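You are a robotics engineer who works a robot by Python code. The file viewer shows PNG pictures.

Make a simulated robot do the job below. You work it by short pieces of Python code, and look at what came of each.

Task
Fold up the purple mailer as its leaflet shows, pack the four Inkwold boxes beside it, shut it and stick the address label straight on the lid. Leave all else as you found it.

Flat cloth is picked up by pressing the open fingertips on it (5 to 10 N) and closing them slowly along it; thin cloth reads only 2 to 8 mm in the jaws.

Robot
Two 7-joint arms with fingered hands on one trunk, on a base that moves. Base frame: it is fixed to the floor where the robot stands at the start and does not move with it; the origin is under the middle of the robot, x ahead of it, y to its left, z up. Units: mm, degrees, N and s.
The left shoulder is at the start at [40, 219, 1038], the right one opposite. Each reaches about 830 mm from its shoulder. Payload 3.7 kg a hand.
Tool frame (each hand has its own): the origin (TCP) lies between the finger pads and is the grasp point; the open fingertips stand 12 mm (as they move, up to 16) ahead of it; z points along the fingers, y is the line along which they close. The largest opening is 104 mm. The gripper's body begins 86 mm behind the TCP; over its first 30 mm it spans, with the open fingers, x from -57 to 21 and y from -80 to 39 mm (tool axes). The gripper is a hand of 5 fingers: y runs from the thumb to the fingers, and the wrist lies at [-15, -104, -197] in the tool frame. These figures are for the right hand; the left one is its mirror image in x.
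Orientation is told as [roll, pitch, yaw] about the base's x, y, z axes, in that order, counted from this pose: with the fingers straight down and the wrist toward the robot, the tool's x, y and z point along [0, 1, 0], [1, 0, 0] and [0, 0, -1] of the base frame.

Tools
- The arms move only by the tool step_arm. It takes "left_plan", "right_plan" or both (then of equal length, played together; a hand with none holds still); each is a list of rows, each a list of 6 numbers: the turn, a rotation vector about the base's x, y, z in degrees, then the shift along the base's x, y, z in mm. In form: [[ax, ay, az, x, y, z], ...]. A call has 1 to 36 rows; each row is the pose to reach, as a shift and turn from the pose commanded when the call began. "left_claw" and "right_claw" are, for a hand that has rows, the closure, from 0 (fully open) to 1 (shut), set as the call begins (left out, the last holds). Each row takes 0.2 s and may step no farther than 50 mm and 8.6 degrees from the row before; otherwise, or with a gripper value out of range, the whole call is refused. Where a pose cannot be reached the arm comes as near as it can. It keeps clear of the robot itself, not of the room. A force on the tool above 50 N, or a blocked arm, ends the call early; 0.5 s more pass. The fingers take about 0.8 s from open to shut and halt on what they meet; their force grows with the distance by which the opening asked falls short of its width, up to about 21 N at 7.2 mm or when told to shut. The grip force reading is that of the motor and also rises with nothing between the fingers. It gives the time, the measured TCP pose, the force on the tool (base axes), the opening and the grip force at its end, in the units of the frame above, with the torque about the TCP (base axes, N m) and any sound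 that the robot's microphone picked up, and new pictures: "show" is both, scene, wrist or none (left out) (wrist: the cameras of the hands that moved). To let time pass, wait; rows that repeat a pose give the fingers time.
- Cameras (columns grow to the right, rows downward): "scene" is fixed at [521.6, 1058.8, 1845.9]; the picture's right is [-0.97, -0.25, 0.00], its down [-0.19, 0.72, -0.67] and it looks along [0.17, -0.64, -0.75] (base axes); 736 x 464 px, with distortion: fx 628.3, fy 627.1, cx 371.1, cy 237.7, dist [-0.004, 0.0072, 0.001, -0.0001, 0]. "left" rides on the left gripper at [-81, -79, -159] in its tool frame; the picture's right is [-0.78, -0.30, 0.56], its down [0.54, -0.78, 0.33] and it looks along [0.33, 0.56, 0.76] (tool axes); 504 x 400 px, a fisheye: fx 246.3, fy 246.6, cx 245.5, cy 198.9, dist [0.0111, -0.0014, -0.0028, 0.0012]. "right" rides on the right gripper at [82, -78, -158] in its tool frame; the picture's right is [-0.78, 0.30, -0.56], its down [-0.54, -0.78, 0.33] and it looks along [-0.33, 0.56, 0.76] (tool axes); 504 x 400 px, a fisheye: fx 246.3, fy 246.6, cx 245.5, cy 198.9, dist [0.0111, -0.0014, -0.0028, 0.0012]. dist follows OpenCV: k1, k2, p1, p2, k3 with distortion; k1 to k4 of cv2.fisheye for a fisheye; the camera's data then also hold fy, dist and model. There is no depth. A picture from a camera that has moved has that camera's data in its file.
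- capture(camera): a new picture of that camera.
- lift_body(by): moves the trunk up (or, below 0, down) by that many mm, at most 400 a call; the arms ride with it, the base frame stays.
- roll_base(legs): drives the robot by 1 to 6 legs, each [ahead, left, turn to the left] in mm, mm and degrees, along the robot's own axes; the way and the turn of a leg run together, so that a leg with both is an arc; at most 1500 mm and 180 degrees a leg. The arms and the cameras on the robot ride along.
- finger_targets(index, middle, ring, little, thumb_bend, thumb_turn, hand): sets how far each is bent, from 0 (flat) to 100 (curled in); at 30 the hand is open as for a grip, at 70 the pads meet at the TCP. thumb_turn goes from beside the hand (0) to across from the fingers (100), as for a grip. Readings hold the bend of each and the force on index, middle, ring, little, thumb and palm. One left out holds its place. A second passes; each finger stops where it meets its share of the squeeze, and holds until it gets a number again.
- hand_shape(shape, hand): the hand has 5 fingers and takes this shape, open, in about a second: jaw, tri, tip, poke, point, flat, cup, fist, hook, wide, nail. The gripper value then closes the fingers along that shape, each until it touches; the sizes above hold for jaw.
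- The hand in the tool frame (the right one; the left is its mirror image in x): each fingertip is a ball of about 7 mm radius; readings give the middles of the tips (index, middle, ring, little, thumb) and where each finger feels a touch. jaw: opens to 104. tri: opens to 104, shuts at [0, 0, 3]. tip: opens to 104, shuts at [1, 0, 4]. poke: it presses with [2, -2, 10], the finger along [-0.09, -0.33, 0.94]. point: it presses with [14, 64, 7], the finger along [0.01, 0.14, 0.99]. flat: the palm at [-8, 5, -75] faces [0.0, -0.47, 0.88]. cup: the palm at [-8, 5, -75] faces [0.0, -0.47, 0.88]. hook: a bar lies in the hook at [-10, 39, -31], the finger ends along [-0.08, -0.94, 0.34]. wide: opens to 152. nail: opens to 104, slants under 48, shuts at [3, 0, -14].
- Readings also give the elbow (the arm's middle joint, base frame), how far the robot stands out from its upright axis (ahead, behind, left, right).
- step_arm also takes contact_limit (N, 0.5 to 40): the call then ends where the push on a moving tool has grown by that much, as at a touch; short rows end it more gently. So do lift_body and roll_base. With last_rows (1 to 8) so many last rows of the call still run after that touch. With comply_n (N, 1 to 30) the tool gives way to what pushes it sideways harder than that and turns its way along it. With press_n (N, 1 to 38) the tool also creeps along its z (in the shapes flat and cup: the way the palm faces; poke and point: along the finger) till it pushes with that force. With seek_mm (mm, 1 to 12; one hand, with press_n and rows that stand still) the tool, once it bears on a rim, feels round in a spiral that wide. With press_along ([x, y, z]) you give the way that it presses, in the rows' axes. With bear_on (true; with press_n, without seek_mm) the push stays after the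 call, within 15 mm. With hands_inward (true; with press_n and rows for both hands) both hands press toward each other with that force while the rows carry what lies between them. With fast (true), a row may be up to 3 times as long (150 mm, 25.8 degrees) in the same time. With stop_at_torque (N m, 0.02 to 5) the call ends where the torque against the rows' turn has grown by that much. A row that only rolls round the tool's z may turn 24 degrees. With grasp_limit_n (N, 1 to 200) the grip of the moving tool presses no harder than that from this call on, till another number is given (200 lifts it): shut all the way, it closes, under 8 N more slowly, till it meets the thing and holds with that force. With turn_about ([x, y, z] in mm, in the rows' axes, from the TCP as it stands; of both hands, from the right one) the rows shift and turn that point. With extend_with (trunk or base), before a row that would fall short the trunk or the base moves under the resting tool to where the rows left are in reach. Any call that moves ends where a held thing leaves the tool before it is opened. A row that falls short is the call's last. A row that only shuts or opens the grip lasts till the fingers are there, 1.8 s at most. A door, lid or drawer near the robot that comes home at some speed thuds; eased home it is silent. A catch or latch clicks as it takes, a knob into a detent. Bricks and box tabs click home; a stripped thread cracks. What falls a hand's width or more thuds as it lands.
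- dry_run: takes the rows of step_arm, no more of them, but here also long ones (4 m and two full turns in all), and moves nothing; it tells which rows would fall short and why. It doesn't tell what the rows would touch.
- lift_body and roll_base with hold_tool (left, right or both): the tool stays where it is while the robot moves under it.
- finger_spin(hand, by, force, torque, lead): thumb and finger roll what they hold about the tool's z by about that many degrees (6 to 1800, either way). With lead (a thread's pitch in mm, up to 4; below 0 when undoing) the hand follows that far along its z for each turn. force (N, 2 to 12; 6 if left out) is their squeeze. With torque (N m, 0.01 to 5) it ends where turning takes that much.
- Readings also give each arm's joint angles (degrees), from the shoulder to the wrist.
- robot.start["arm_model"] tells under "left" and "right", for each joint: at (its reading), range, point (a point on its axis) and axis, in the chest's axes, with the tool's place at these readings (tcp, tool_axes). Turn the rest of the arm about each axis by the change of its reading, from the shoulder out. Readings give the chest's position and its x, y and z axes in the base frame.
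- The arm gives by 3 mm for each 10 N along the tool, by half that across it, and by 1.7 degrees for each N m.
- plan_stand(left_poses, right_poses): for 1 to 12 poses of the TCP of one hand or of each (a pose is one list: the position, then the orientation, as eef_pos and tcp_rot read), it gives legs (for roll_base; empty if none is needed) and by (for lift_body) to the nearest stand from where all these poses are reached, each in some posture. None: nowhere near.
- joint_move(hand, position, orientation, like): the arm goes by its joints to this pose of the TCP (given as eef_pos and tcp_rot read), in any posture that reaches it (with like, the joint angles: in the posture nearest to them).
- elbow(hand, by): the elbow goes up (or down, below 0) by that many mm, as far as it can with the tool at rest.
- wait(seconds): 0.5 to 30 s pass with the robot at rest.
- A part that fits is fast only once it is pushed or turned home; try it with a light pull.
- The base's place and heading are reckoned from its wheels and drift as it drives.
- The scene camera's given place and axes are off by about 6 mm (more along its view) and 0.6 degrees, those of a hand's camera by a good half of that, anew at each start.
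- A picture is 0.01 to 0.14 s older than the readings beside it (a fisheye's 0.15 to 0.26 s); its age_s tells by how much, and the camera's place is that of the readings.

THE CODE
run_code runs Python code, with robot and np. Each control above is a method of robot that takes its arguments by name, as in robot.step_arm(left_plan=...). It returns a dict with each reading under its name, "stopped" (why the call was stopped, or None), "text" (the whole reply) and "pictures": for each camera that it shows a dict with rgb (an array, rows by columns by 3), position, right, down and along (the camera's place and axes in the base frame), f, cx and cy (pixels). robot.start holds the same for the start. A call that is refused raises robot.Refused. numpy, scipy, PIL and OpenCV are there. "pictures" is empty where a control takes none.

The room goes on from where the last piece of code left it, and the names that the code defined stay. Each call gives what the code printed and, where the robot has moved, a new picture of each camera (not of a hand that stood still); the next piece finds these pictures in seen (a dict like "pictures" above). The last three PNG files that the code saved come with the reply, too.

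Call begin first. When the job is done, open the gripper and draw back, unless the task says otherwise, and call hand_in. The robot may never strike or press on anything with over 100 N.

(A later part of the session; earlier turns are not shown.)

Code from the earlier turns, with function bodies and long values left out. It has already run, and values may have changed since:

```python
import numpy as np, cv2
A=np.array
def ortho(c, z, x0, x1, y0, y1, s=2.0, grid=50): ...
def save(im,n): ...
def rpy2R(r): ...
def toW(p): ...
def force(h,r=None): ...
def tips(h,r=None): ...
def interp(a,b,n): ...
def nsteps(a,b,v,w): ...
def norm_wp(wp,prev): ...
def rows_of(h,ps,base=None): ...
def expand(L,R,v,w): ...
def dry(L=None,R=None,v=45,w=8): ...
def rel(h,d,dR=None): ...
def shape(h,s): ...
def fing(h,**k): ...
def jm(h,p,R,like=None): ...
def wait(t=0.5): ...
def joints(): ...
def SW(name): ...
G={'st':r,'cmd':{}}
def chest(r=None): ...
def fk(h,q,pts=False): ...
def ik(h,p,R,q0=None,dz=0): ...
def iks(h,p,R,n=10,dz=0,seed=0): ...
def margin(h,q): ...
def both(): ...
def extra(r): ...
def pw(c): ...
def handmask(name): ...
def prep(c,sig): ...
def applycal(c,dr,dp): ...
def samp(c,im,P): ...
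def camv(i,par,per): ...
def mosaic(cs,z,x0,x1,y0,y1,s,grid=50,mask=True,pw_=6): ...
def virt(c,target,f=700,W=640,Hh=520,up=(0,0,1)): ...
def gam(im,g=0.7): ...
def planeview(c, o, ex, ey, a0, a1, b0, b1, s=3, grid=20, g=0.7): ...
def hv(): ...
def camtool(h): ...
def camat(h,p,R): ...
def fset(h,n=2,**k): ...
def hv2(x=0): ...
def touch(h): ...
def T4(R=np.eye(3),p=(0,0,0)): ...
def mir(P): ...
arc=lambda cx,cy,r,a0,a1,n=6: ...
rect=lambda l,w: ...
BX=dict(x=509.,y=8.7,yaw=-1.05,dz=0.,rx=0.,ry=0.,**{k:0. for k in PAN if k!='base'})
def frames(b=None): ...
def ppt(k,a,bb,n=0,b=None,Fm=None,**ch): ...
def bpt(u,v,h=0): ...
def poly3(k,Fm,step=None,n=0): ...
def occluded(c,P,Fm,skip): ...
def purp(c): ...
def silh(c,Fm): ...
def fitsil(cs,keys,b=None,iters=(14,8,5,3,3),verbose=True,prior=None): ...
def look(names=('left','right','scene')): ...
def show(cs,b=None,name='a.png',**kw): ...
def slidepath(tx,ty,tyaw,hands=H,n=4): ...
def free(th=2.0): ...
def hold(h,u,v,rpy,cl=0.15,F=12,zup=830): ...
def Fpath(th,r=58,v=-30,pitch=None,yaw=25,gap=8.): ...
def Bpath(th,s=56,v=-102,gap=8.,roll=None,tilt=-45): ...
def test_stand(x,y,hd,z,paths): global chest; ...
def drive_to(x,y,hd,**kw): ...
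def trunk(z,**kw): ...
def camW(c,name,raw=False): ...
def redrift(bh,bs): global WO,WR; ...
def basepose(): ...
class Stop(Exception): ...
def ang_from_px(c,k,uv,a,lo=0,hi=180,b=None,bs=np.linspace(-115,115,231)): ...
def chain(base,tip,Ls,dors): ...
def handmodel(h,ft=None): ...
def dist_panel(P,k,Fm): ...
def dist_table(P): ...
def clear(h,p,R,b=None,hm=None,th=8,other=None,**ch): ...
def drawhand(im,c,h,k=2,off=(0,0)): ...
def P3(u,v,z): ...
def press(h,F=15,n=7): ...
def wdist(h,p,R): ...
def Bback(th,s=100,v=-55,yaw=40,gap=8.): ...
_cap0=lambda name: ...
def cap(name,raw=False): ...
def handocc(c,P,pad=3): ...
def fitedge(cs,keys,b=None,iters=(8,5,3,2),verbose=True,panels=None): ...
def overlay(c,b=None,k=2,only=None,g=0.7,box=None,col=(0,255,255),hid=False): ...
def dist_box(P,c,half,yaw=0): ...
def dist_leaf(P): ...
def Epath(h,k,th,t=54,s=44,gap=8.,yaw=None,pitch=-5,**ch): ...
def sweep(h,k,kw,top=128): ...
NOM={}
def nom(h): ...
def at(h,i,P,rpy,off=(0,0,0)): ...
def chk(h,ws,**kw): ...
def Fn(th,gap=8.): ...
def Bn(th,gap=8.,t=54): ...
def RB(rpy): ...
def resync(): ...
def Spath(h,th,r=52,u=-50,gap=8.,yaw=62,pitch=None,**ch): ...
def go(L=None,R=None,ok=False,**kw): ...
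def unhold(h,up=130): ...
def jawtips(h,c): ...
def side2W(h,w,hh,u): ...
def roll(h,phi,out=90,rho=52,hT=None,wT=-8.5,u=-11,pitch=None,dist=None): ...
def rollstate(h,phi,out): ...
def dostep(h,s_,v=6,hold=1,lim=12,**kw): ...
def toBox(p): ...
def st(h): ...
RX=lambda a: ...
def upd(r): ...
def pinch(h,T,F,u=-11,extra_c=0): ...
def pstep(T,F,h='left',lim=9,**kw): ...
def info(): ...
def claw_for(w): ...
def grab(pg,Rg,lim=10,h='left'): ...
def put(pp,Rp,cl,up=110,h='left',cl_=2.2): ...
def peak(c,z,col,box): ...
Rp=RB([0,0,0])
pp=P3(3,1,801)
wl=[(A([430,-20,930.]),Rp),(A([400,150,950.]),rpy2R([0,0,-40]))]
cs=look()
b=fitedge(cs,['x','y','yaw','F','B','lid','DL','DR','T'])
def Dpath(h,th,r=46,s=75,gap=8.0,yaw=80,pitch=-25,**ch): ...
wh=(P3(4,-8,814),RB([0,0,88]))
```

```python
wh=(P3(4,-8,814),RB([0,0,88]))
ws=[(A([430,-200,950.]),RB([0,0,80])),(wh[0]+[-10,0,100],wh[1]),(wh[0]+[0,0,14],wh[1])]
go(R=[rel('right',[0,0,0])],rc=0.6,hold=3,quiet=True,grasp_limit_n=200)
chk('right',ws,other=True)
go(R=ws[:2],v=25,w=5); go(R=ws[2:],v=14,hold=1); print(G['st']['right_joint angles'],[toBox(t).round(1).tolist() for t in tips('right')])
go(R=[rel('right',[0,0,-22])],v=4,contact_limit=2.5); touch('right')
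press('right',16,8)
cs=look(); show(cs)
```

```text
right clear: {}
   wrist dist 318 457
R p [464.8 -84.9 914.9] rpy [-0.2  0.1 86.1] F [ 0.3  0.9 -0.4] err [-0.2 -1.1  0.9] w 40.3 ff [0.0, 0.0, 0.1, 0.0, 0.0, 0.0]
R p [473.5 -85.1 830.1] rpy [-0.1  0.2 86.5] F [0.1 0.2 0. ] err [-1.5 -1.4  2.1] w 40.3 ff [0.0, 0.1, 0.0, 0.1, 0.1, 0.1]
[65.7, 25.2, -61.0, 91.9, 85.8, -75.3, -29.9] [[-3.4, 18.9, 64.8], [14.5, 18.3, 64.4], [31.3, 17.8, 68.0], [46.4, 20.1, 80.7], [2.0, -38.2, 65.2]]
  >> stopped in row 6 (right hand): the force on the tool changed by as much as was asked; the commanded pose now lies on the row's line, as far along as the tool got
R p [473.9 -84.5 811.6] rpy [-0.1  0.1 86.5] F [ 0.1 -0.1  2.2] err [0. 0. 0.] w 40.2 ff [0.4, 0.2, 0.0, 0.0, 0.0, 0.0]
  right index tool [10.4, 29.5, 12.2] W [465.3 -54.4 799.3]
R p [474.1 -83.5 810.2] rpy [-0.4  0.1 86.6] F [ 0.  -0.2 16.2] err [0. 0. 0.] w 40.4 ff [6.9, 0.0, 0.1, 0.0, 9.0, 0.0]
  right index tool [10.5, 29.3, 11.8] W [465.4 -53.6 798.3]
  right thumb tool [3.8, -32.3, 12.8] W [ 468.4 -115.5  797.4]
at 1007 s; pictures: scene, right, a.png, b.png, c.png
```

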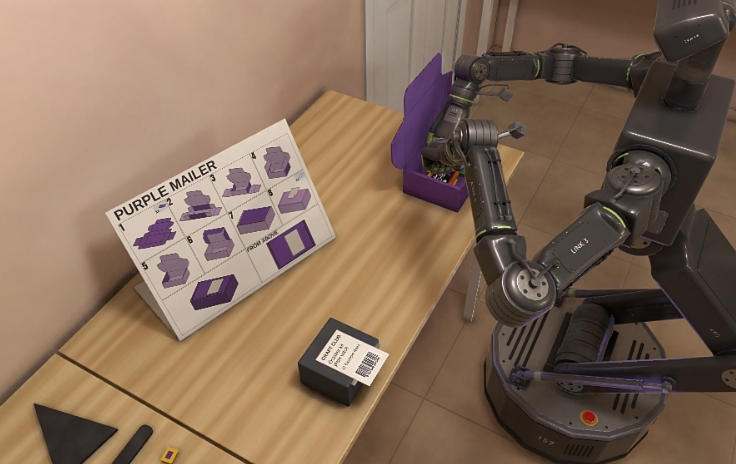

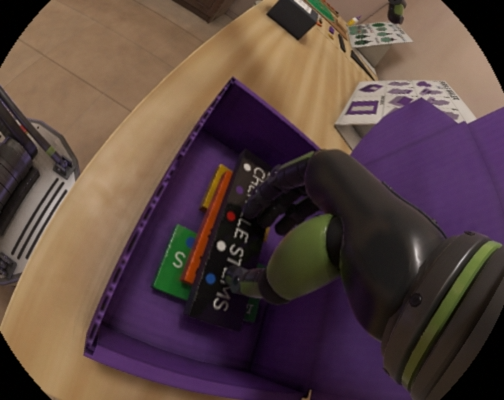

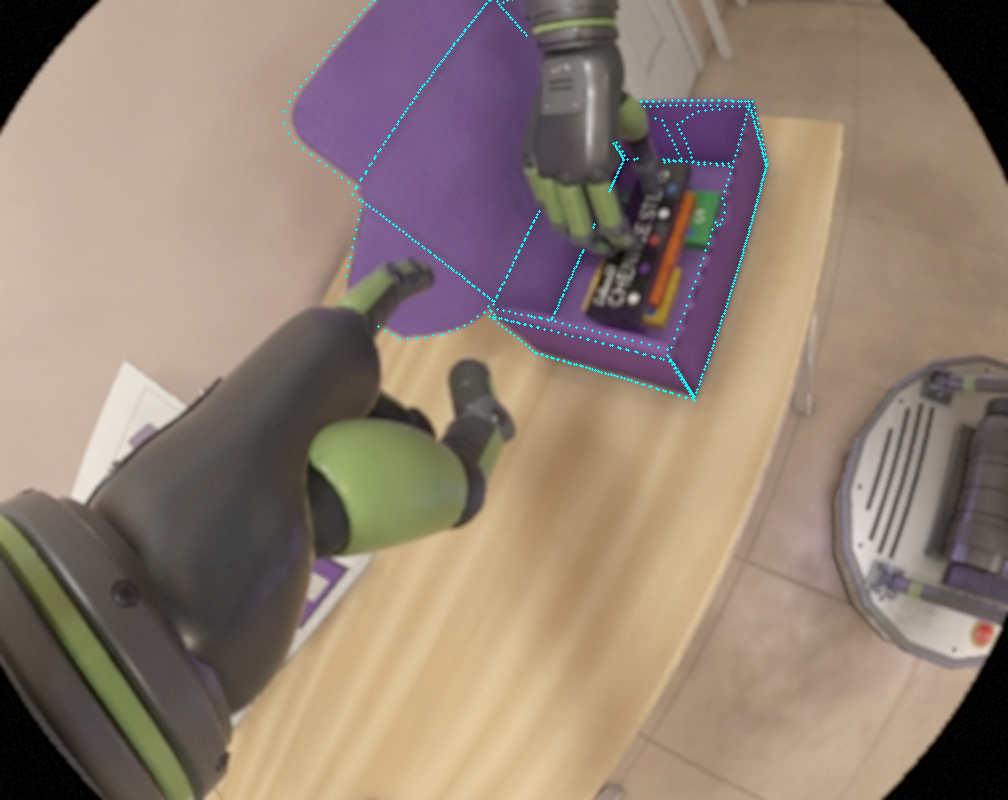

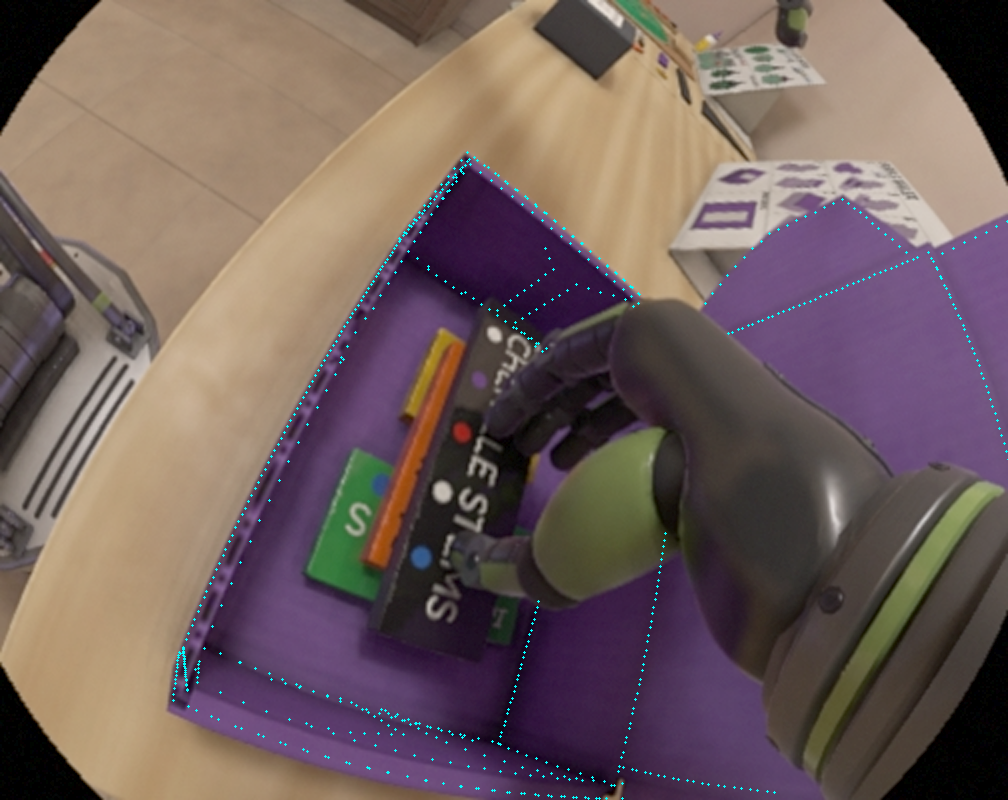

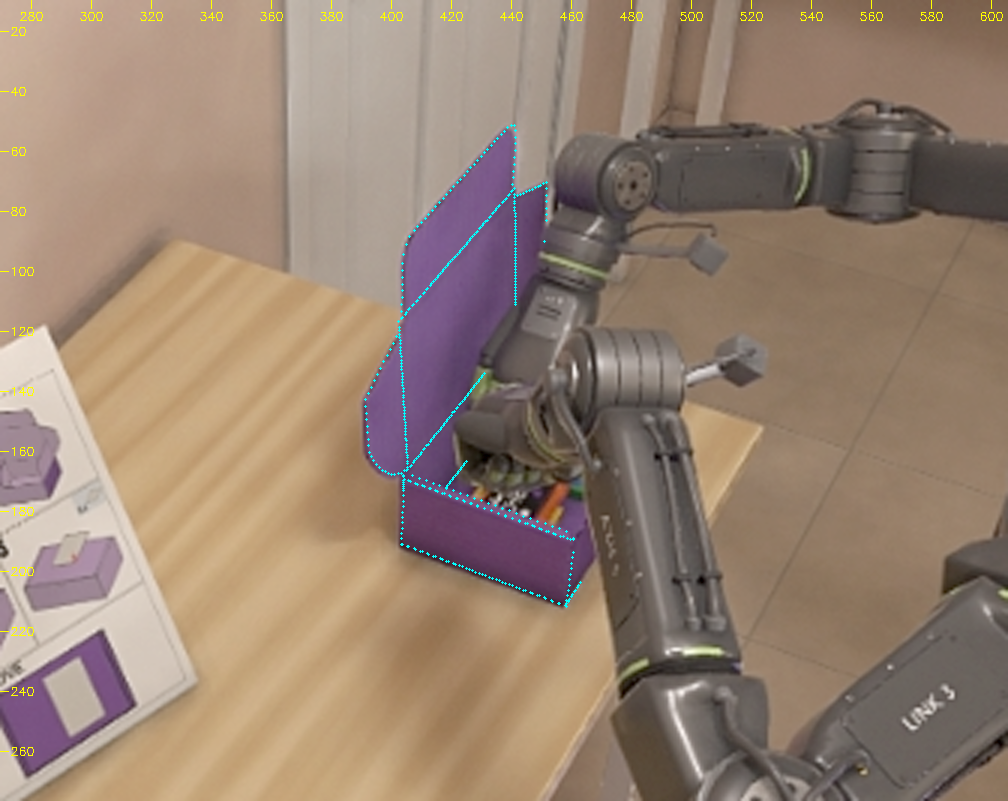

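```python
wait(0.5); nom('left')
Rl=RB([0,-25,-80])
ws=[at('left',0,bpt(20,205,165),Rl),at('left',0,bpt(108,200,148),Rl),at('left',0,bpt(108,150,146),Rl)]
chk('left',ws,other=True); print(dry(L=ws+[Dpath('left',t) for t in (0,30,60,90,130)])['text'][:60])
go(L=ws[:2],v=25,w=6); go(L=ws[2:],v=12,hold=1); print(G['st']['left_joint angles'],toW(G['st']['left_elbow']))
for th,l_ in [(2,-2),(3,4),(12,9),(28,9)]:
    go(L=[Dpath('left',th,lid=l_)],v=5,hold=1,quiet=True); print(th,force('left'),G['st']['left_finger forces'],force('right'))
cs=look(); b=fitedge(cs,['x','y','yaw','B','lid','DL','T'],b=dict(BX,DL=25,lid=9),iters=(12,8,5,3,2)); show(cs,b)
```

```text
left tips [[-12.4, 96.3, -24.8], [10.3, -6.8, -56.7], [25.5, -10.5, -62.8], [37.1, -9.6, -66.8], [-18.8, 30.5, -24.9]]
left clear: {}
   wrist dist 322 579
every row is in reach
left fingertips at the last pose, as now bent (base frame): [[702.0, -111.0, 914.0], [732.0, -6.0, 900.0], [748.0, -3.0, 903.0], [760.0, -2.0, 908.0], [700.0, -51.0, 888.0]]
every row is in reach
left fingertips at the last pose, as n
L p [583.6 198.6 846.8] rpy [  0.1 -25.  -81.9] F [-0.3  0.7  0.4] err [-2.  -0.5  0.3] w 50.5 ff [0.0, 0.1, 0.1, 0.0, 0.0, 0.0]
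L p [583.2 148.  847.2] rpy [  0.1 -25.  -81.9] F [0.4 1.1 0. ] err [-1.  -1.1  2.7] w 50.5 ff [0.0, 0.0, 0.1, 0.1, 0.0, 0.1]
[67.3, 44.0, -59.1, 56.4, 128.7, -76.4, -79.4] [280.4 350.8 974.7]
2 [ 0.7  0.6 -0.2] [0.1, 0.0, 0.1, 0.0, 0.1, 0.0] [-1.6  0.4 15.3]
3 [ 0.1 -0.2  0.8] [1.1, 0.0, 0.0, 0.2, 0.0, 0.0] [-1.5 -0.1 15.7]
12 [ 0.6  0.6 -0.4] [1.0, 0.0, 0.0, 0.1, 0.0, 0.0] [ 0.6 -0.8 15.9]
28 [ 0.9  1.2 -0.6] [1.5, 0.0, 0.0, 0.1, 0.1, 0.0] [-0.6  0.4 15.3]
efit x=470.6(0.1) y=-75.9(0.1) yaw=-1.4(0.0) B=89.9(0.3) lid=7.4(0.5) DL=19.3(0.4) T=1.3(0.8) med 0.48 n 989
at 1018 s; pictures: scene, left, a.png, b.png, c.png
```

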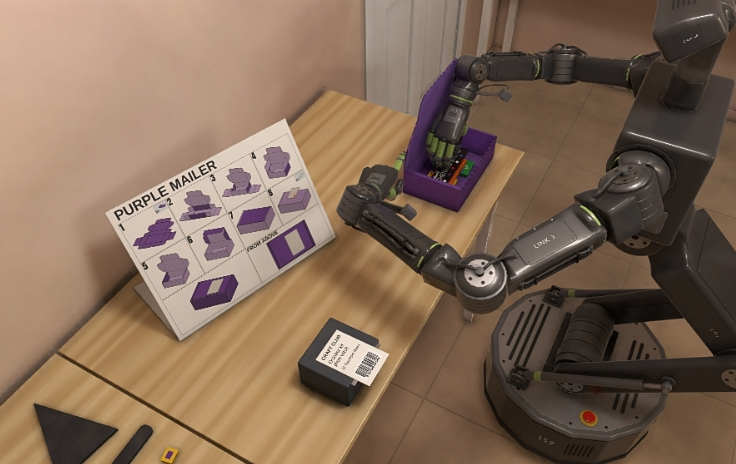

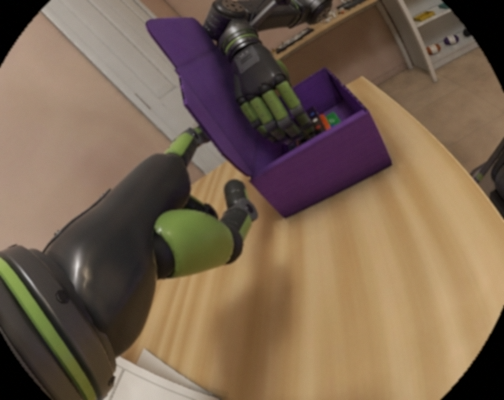

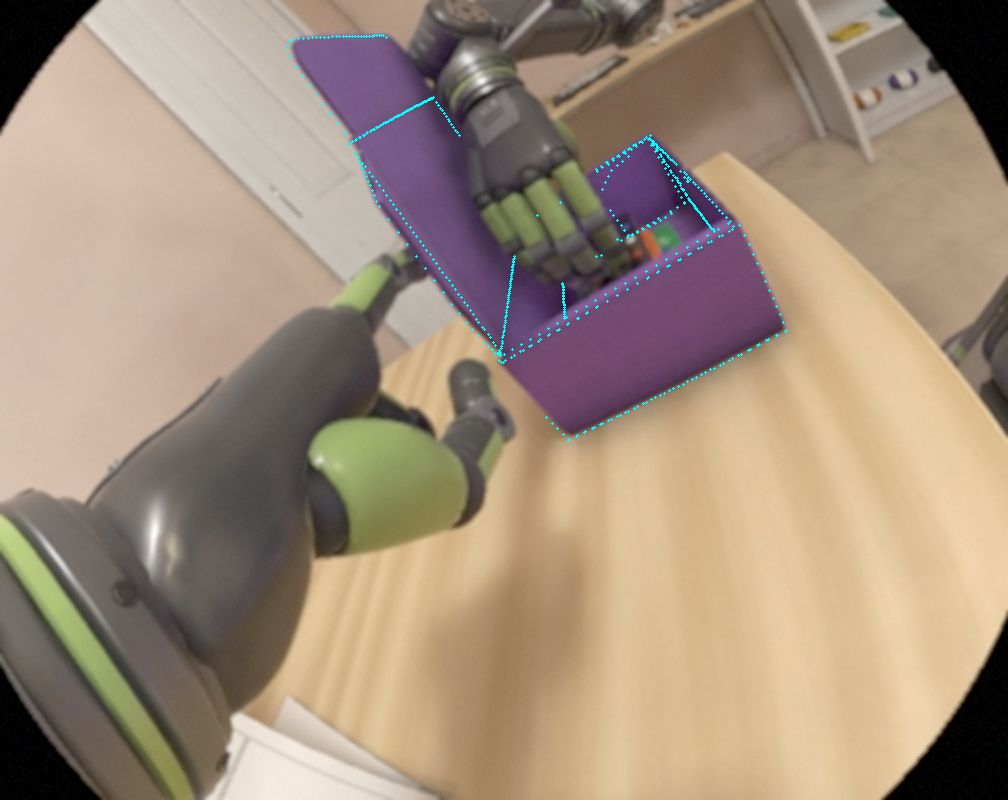

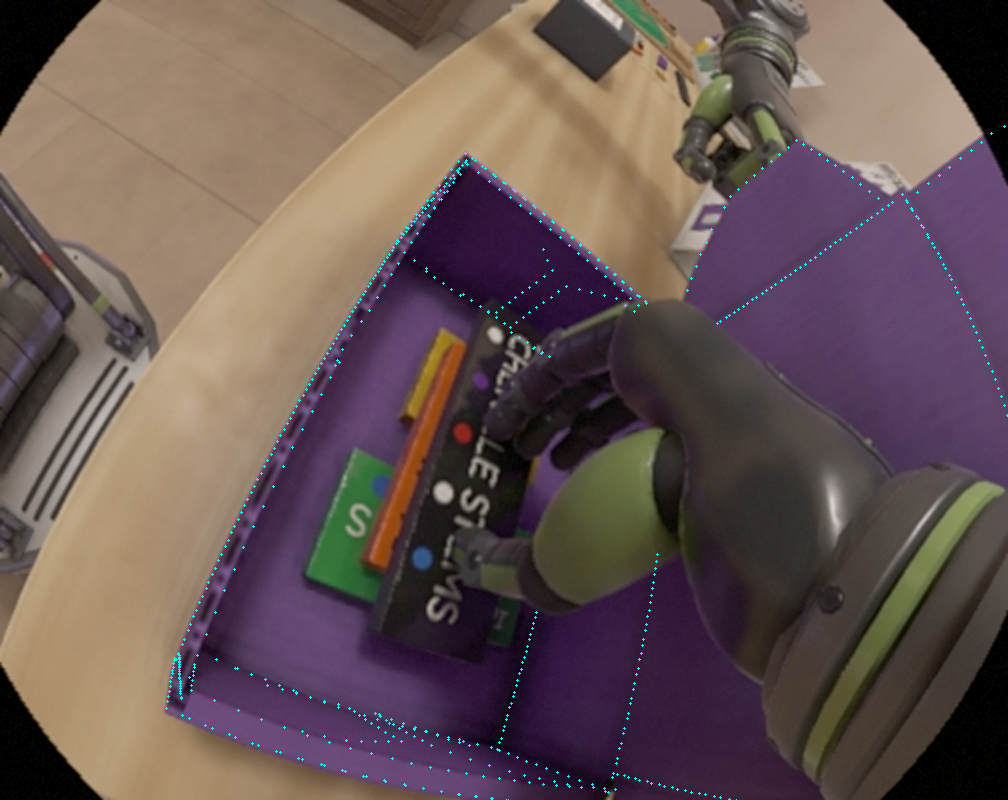

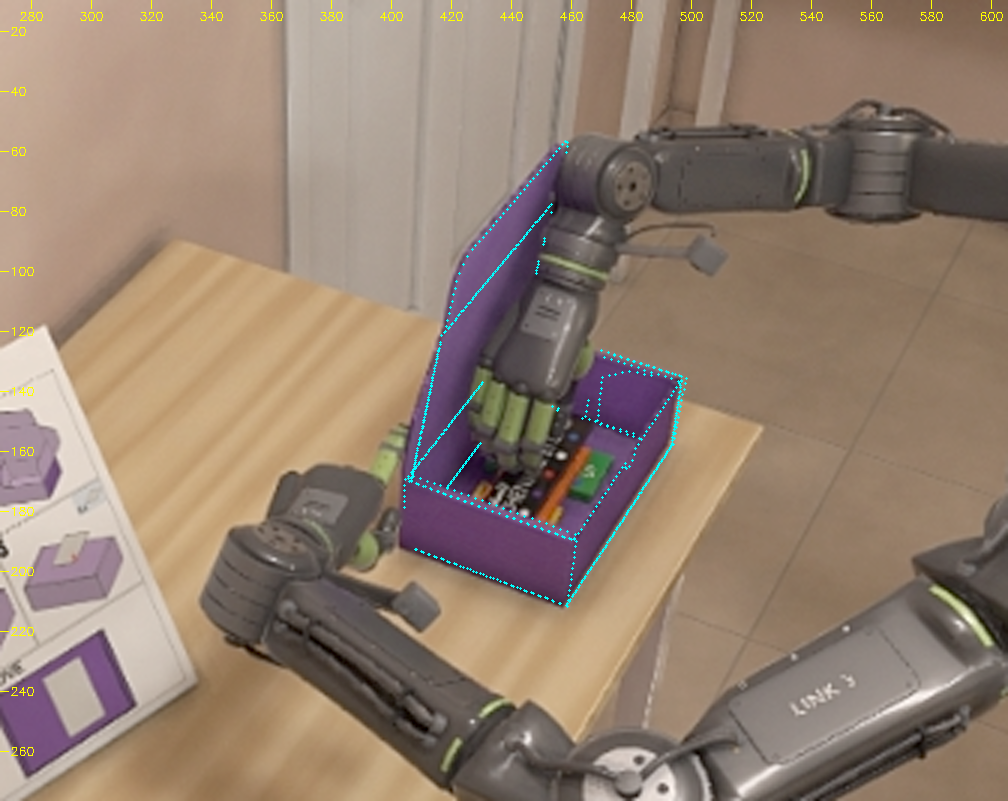

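```python
for th,l_ in [(45,10),(62,10),(80,9),(97,6)]:
    go(L=[Dpath('left',th,lid=l_)],v=6,hold=1,quiet=True); print(th,force('left'),G['st']['left_finger forces'],force('right'))
touch('left')
cs=look(); b=fitedge(cs,['x','y','yaw','B','lid','DL','T'],b=dict(b,DL=92,lid=4),iters=(12,8,5,3,2)); show(cs,b)
```

```text
45 [1.8 0.6 1.5] [1.8, 0.0, 0.0, 0.0, 0.0, 0.0] [-0.5 -0.5 16.4]
62 [0.4 1.2 0.4] [1.8, 0.1, 0.0, 0.0, 0.0, 0.1] [-0.4  0.9 16.5]
80 [0.6 3.  1.6] [2.1, 0.0, 0.0, 0.0, 0.0, 0.1] [-0.4 -0.1 14.9]
97 [1.4 0.7 0.1] [1.5, 0.0, 0.0, 0.0, 0.0, 0.0] [-0.7  0.3 16.1]
  left index tool [-18.4, 101.1, -20.2] W [497.1  21.9 906.1]
efit x=470.8(0.1) y=-76.3(0.1) yaw=-1.5(0.0) B=91.6(0.4) lid=0.8(0.7) DL=97.0(0.5) T=-4.3(0.6) med 0.47 n 932
at 1024 s; pictures: scene, left, a.png, b.png, c.png
```

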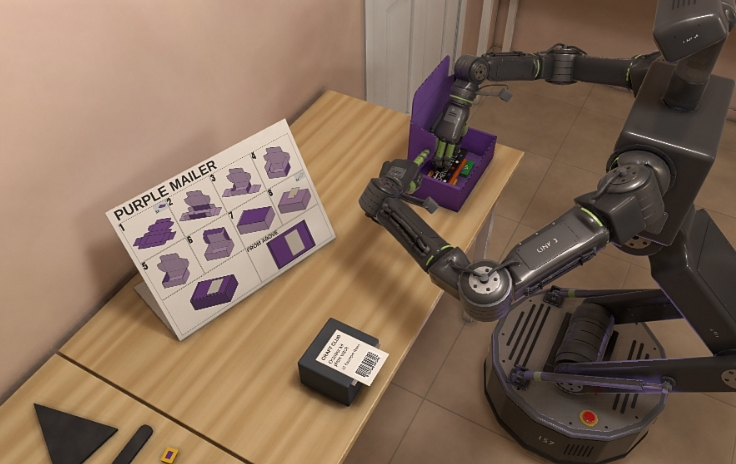

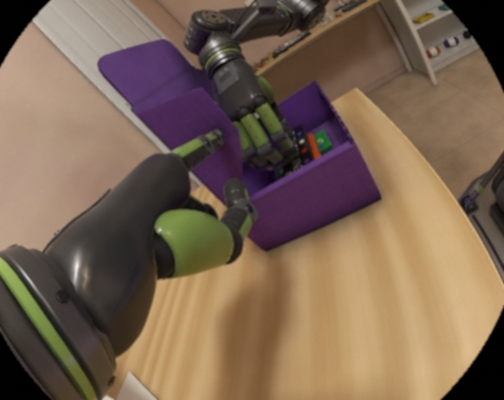

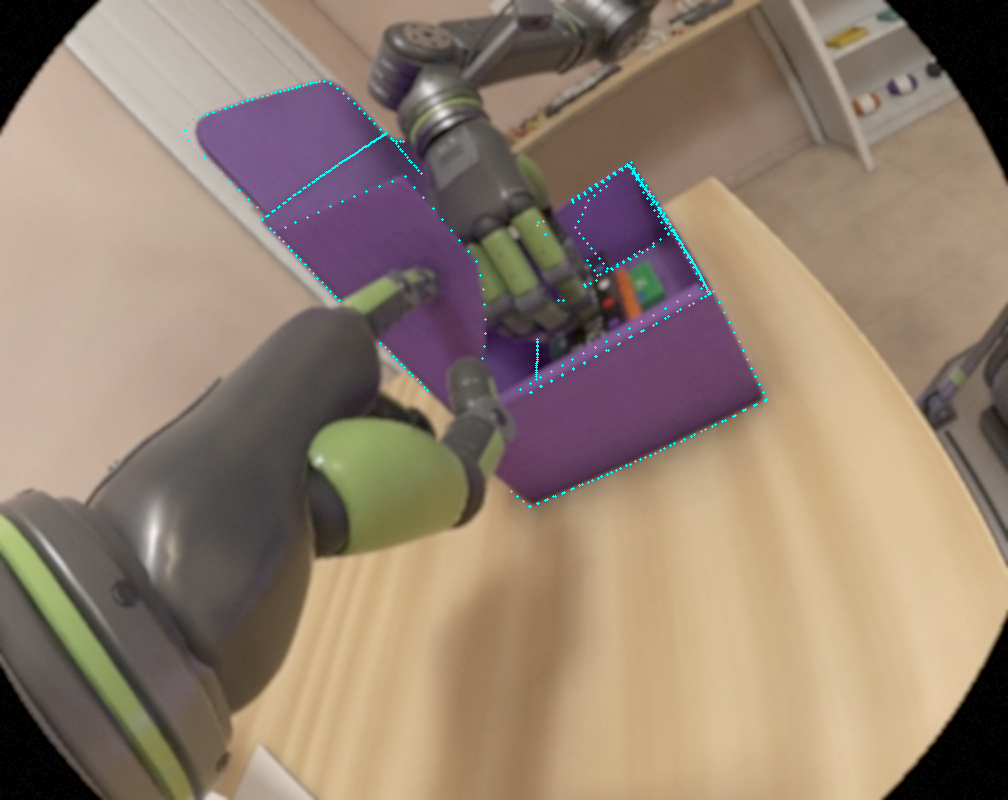

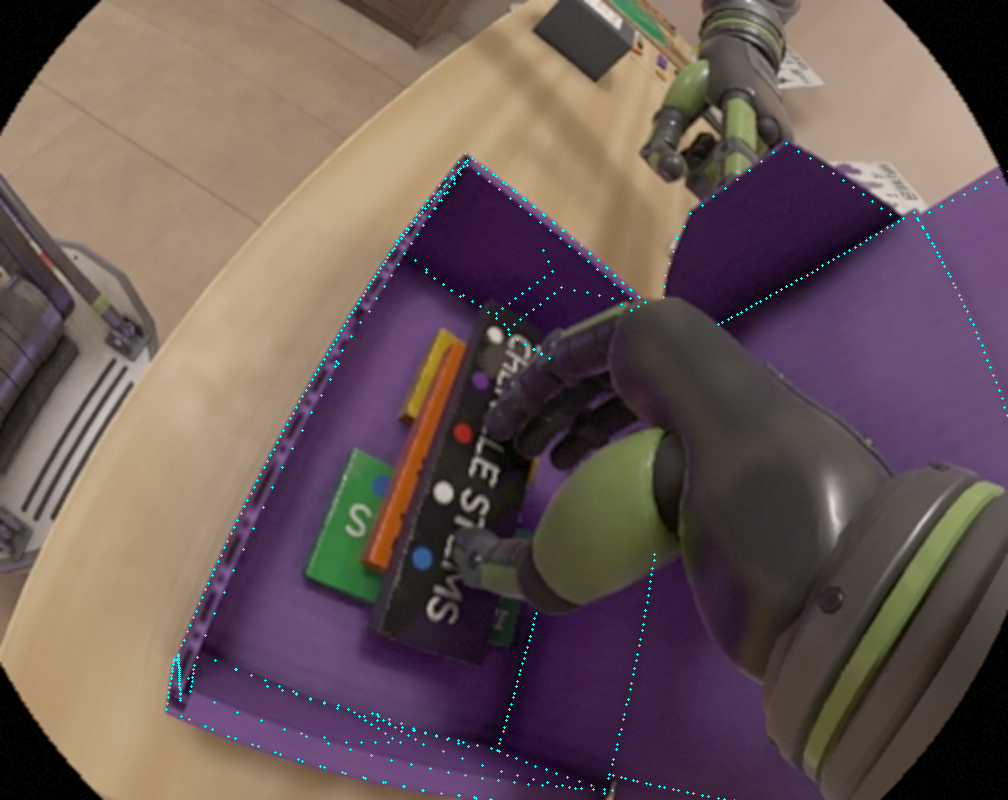

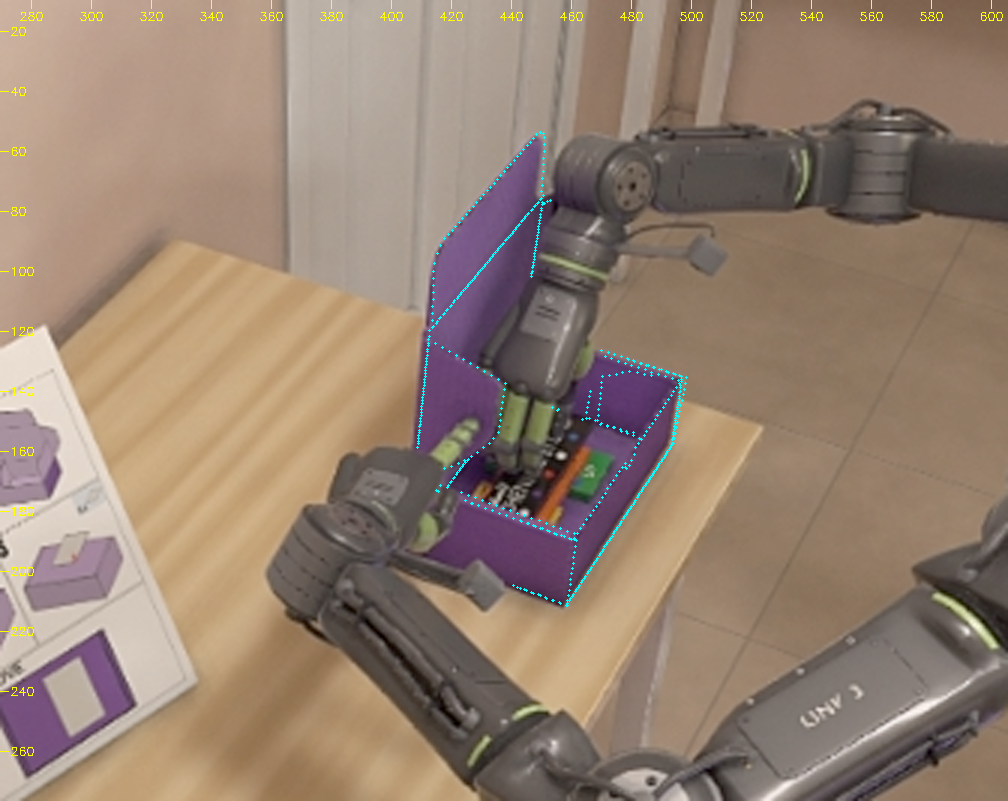

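```python
for th,l_ in [(112,3),(128,-1)]:
    go(L=[Dpath('left',th,lid=l_)],v=5,hold=1,quiet=True); print(th,force('left'),G['st']['left_finger forces'],force('right'))
touch('left')
cs=look(); b=fitedge(cs,['x','y','yaw','B','lid','DL','T'],b=dict(b,DL=126,lid=-4),iters=(12,8,5,3,2)); show(cs,b)
```

```text
112 [-0.9  2.  -0.1] [1.5, 0.0, 0.0, 0.0, 0.1, 0.0] [-0.8 -0.2 16.1]
128 [-0.7  3.1 -0.2] [1.9, 0.0, 0.0, 0.0, 0.0, 0.0] [-0.8  0.4 15.9]
  left index tool [-3.4, 106.8, -27.9] W [523.6  -2.5 921.6]
efit x=470.7(0.1) y=-76.5(0.1) yaw=-1.5(0.0) B=82.2(0.4) lid=12.4(0.6) DL=119.6(0.5) T=-6.9(1.2) med 0.46 n 808
at 1027 s; pictures: scene, left, a.png, b.png, c.png
```

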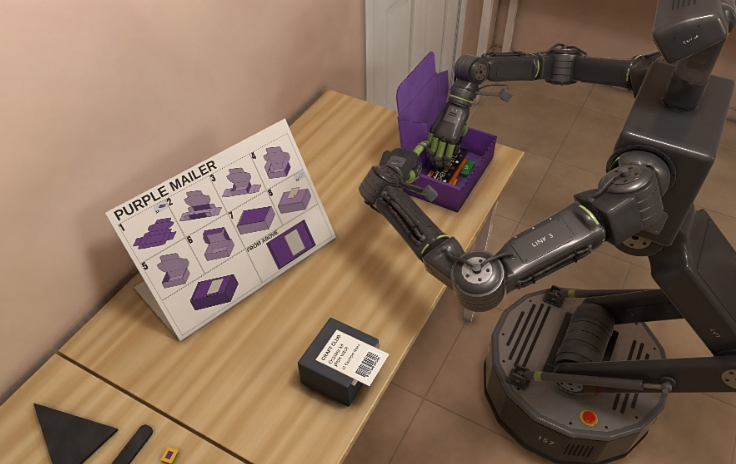

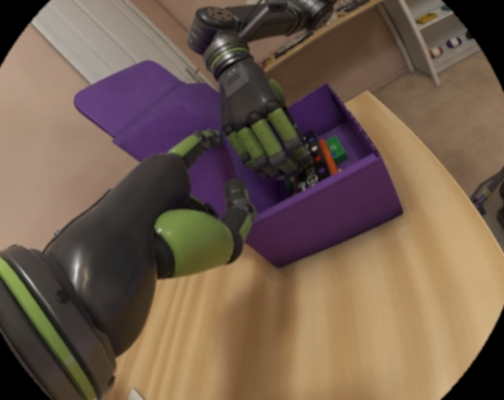

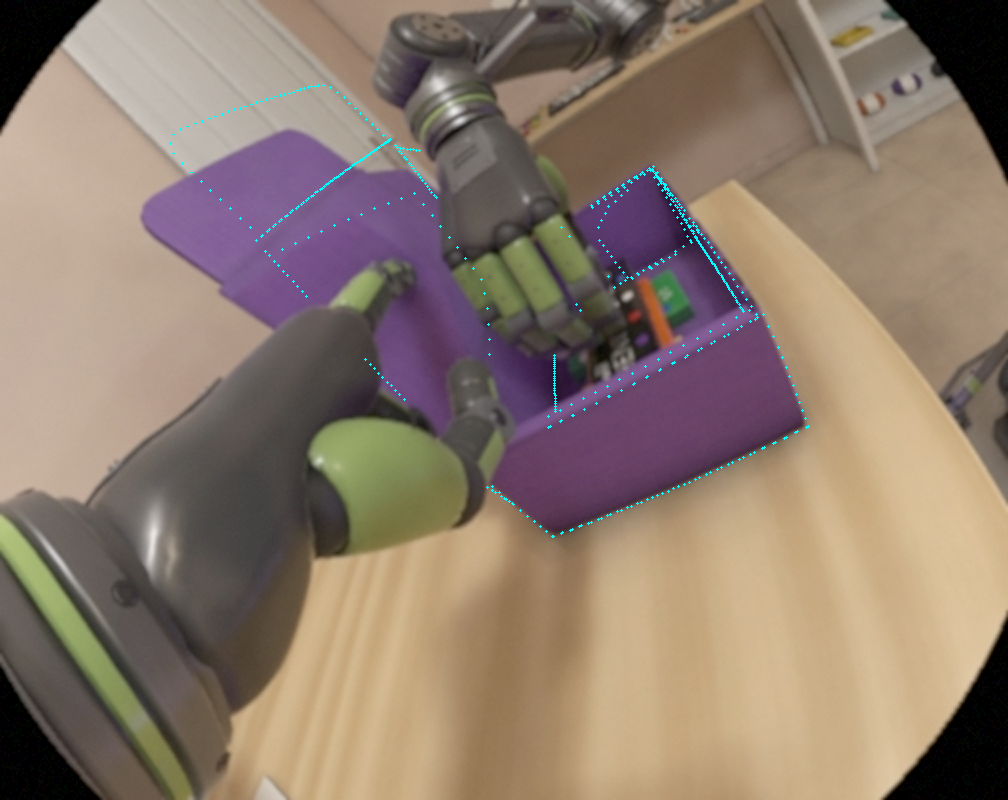

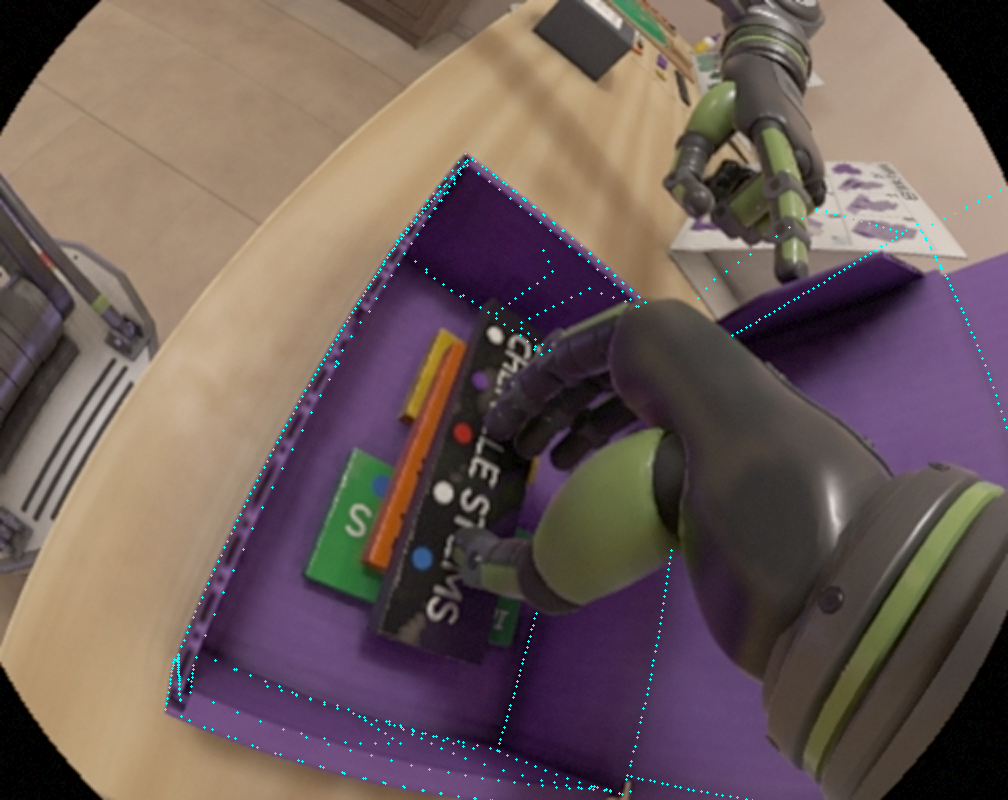

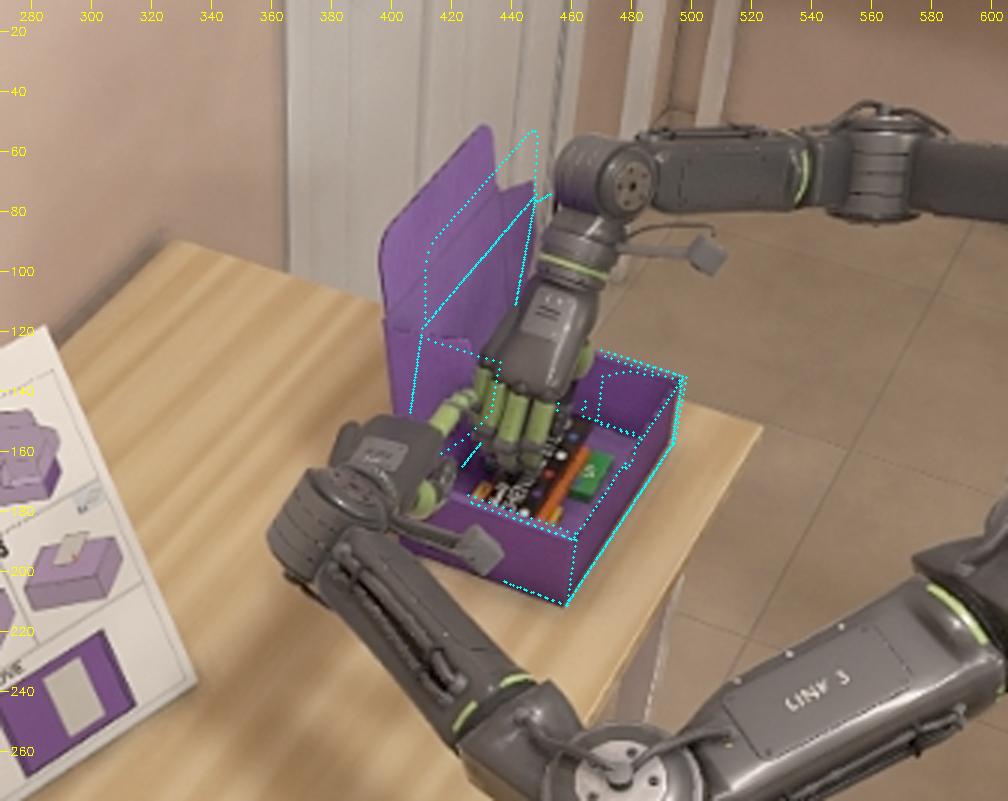

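```python
b=fitedge(cs,['x','y','yaw','B','lid','DL','T'],b=dict(b,B=85,DL=120,lid=-7,T=0),iters=(10,8,5,3,2)); show(cs,b)
```

```text
efit x=470.7(0.1) y=-75.9(0.1) yaw=-1.4(0.1) B=82.5(0.4) lid=-1.1(0.6) DL=122.4(0.4) T=-4.4(0.7) med 0.48 n 975
at 1027 s; pictures: a.png, b.png, c.png
```

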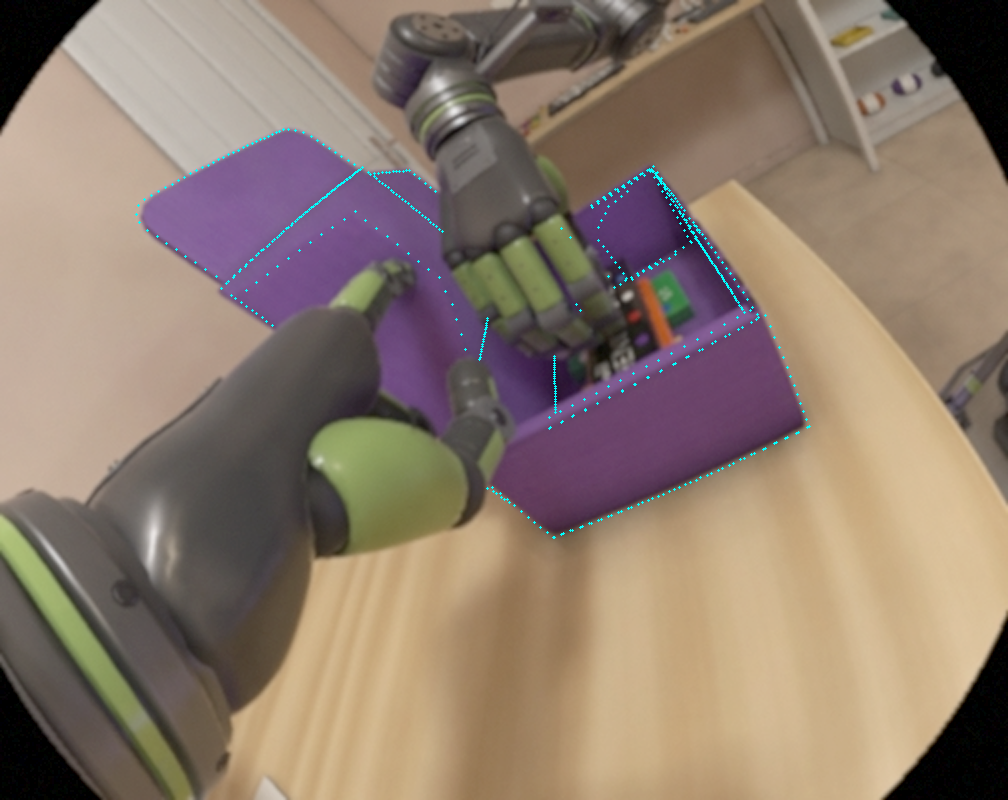

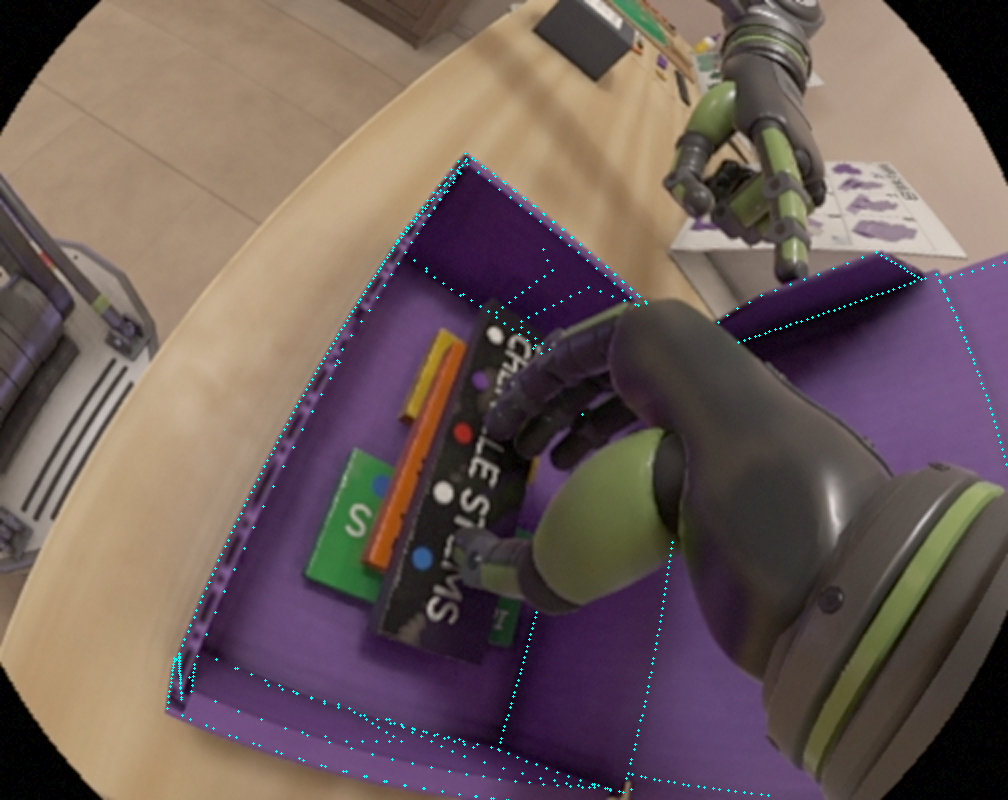

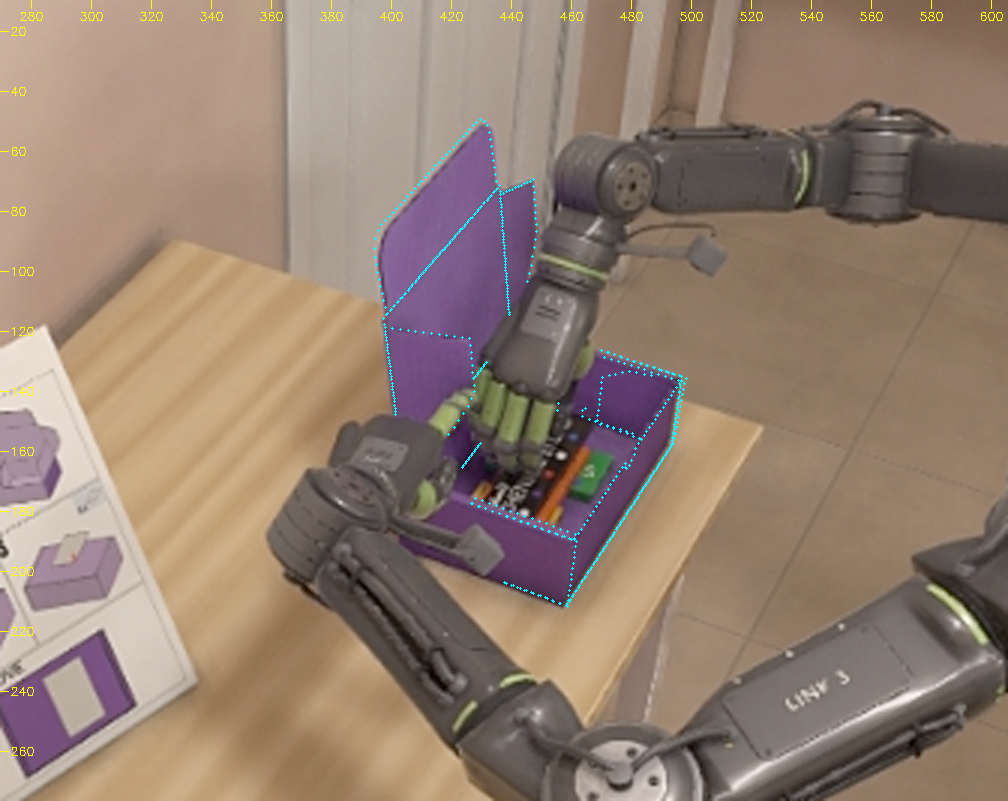

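```python
go(L=[Dpath('left',100,lid=0),Dpath('left',80,lid=0,gap=20)],v=8,hold=1,quiet=True)
go(L=[rel('left',[-15,50,10])],v=20,hold=2,quiet=True)
cs=look(); b=fitedge(cs,['x','y','yaw','B','lid','DL','T'],b=dict(b,DL=87,B=85,lid=-1),iters=(10,8,5,3,2)); show(cs,b)
```

```text
efit x=469.8(0.1) y=-76.2(0.1) yaw=-1.5(0.0) B=83.3(0.4) lid=1.1(0.6) DL=83.9(0.7) T=-5.1(0.7) med 0.48 n 979
at 1031 s; pictures: scene, left, a.png, b.png, c.png
```

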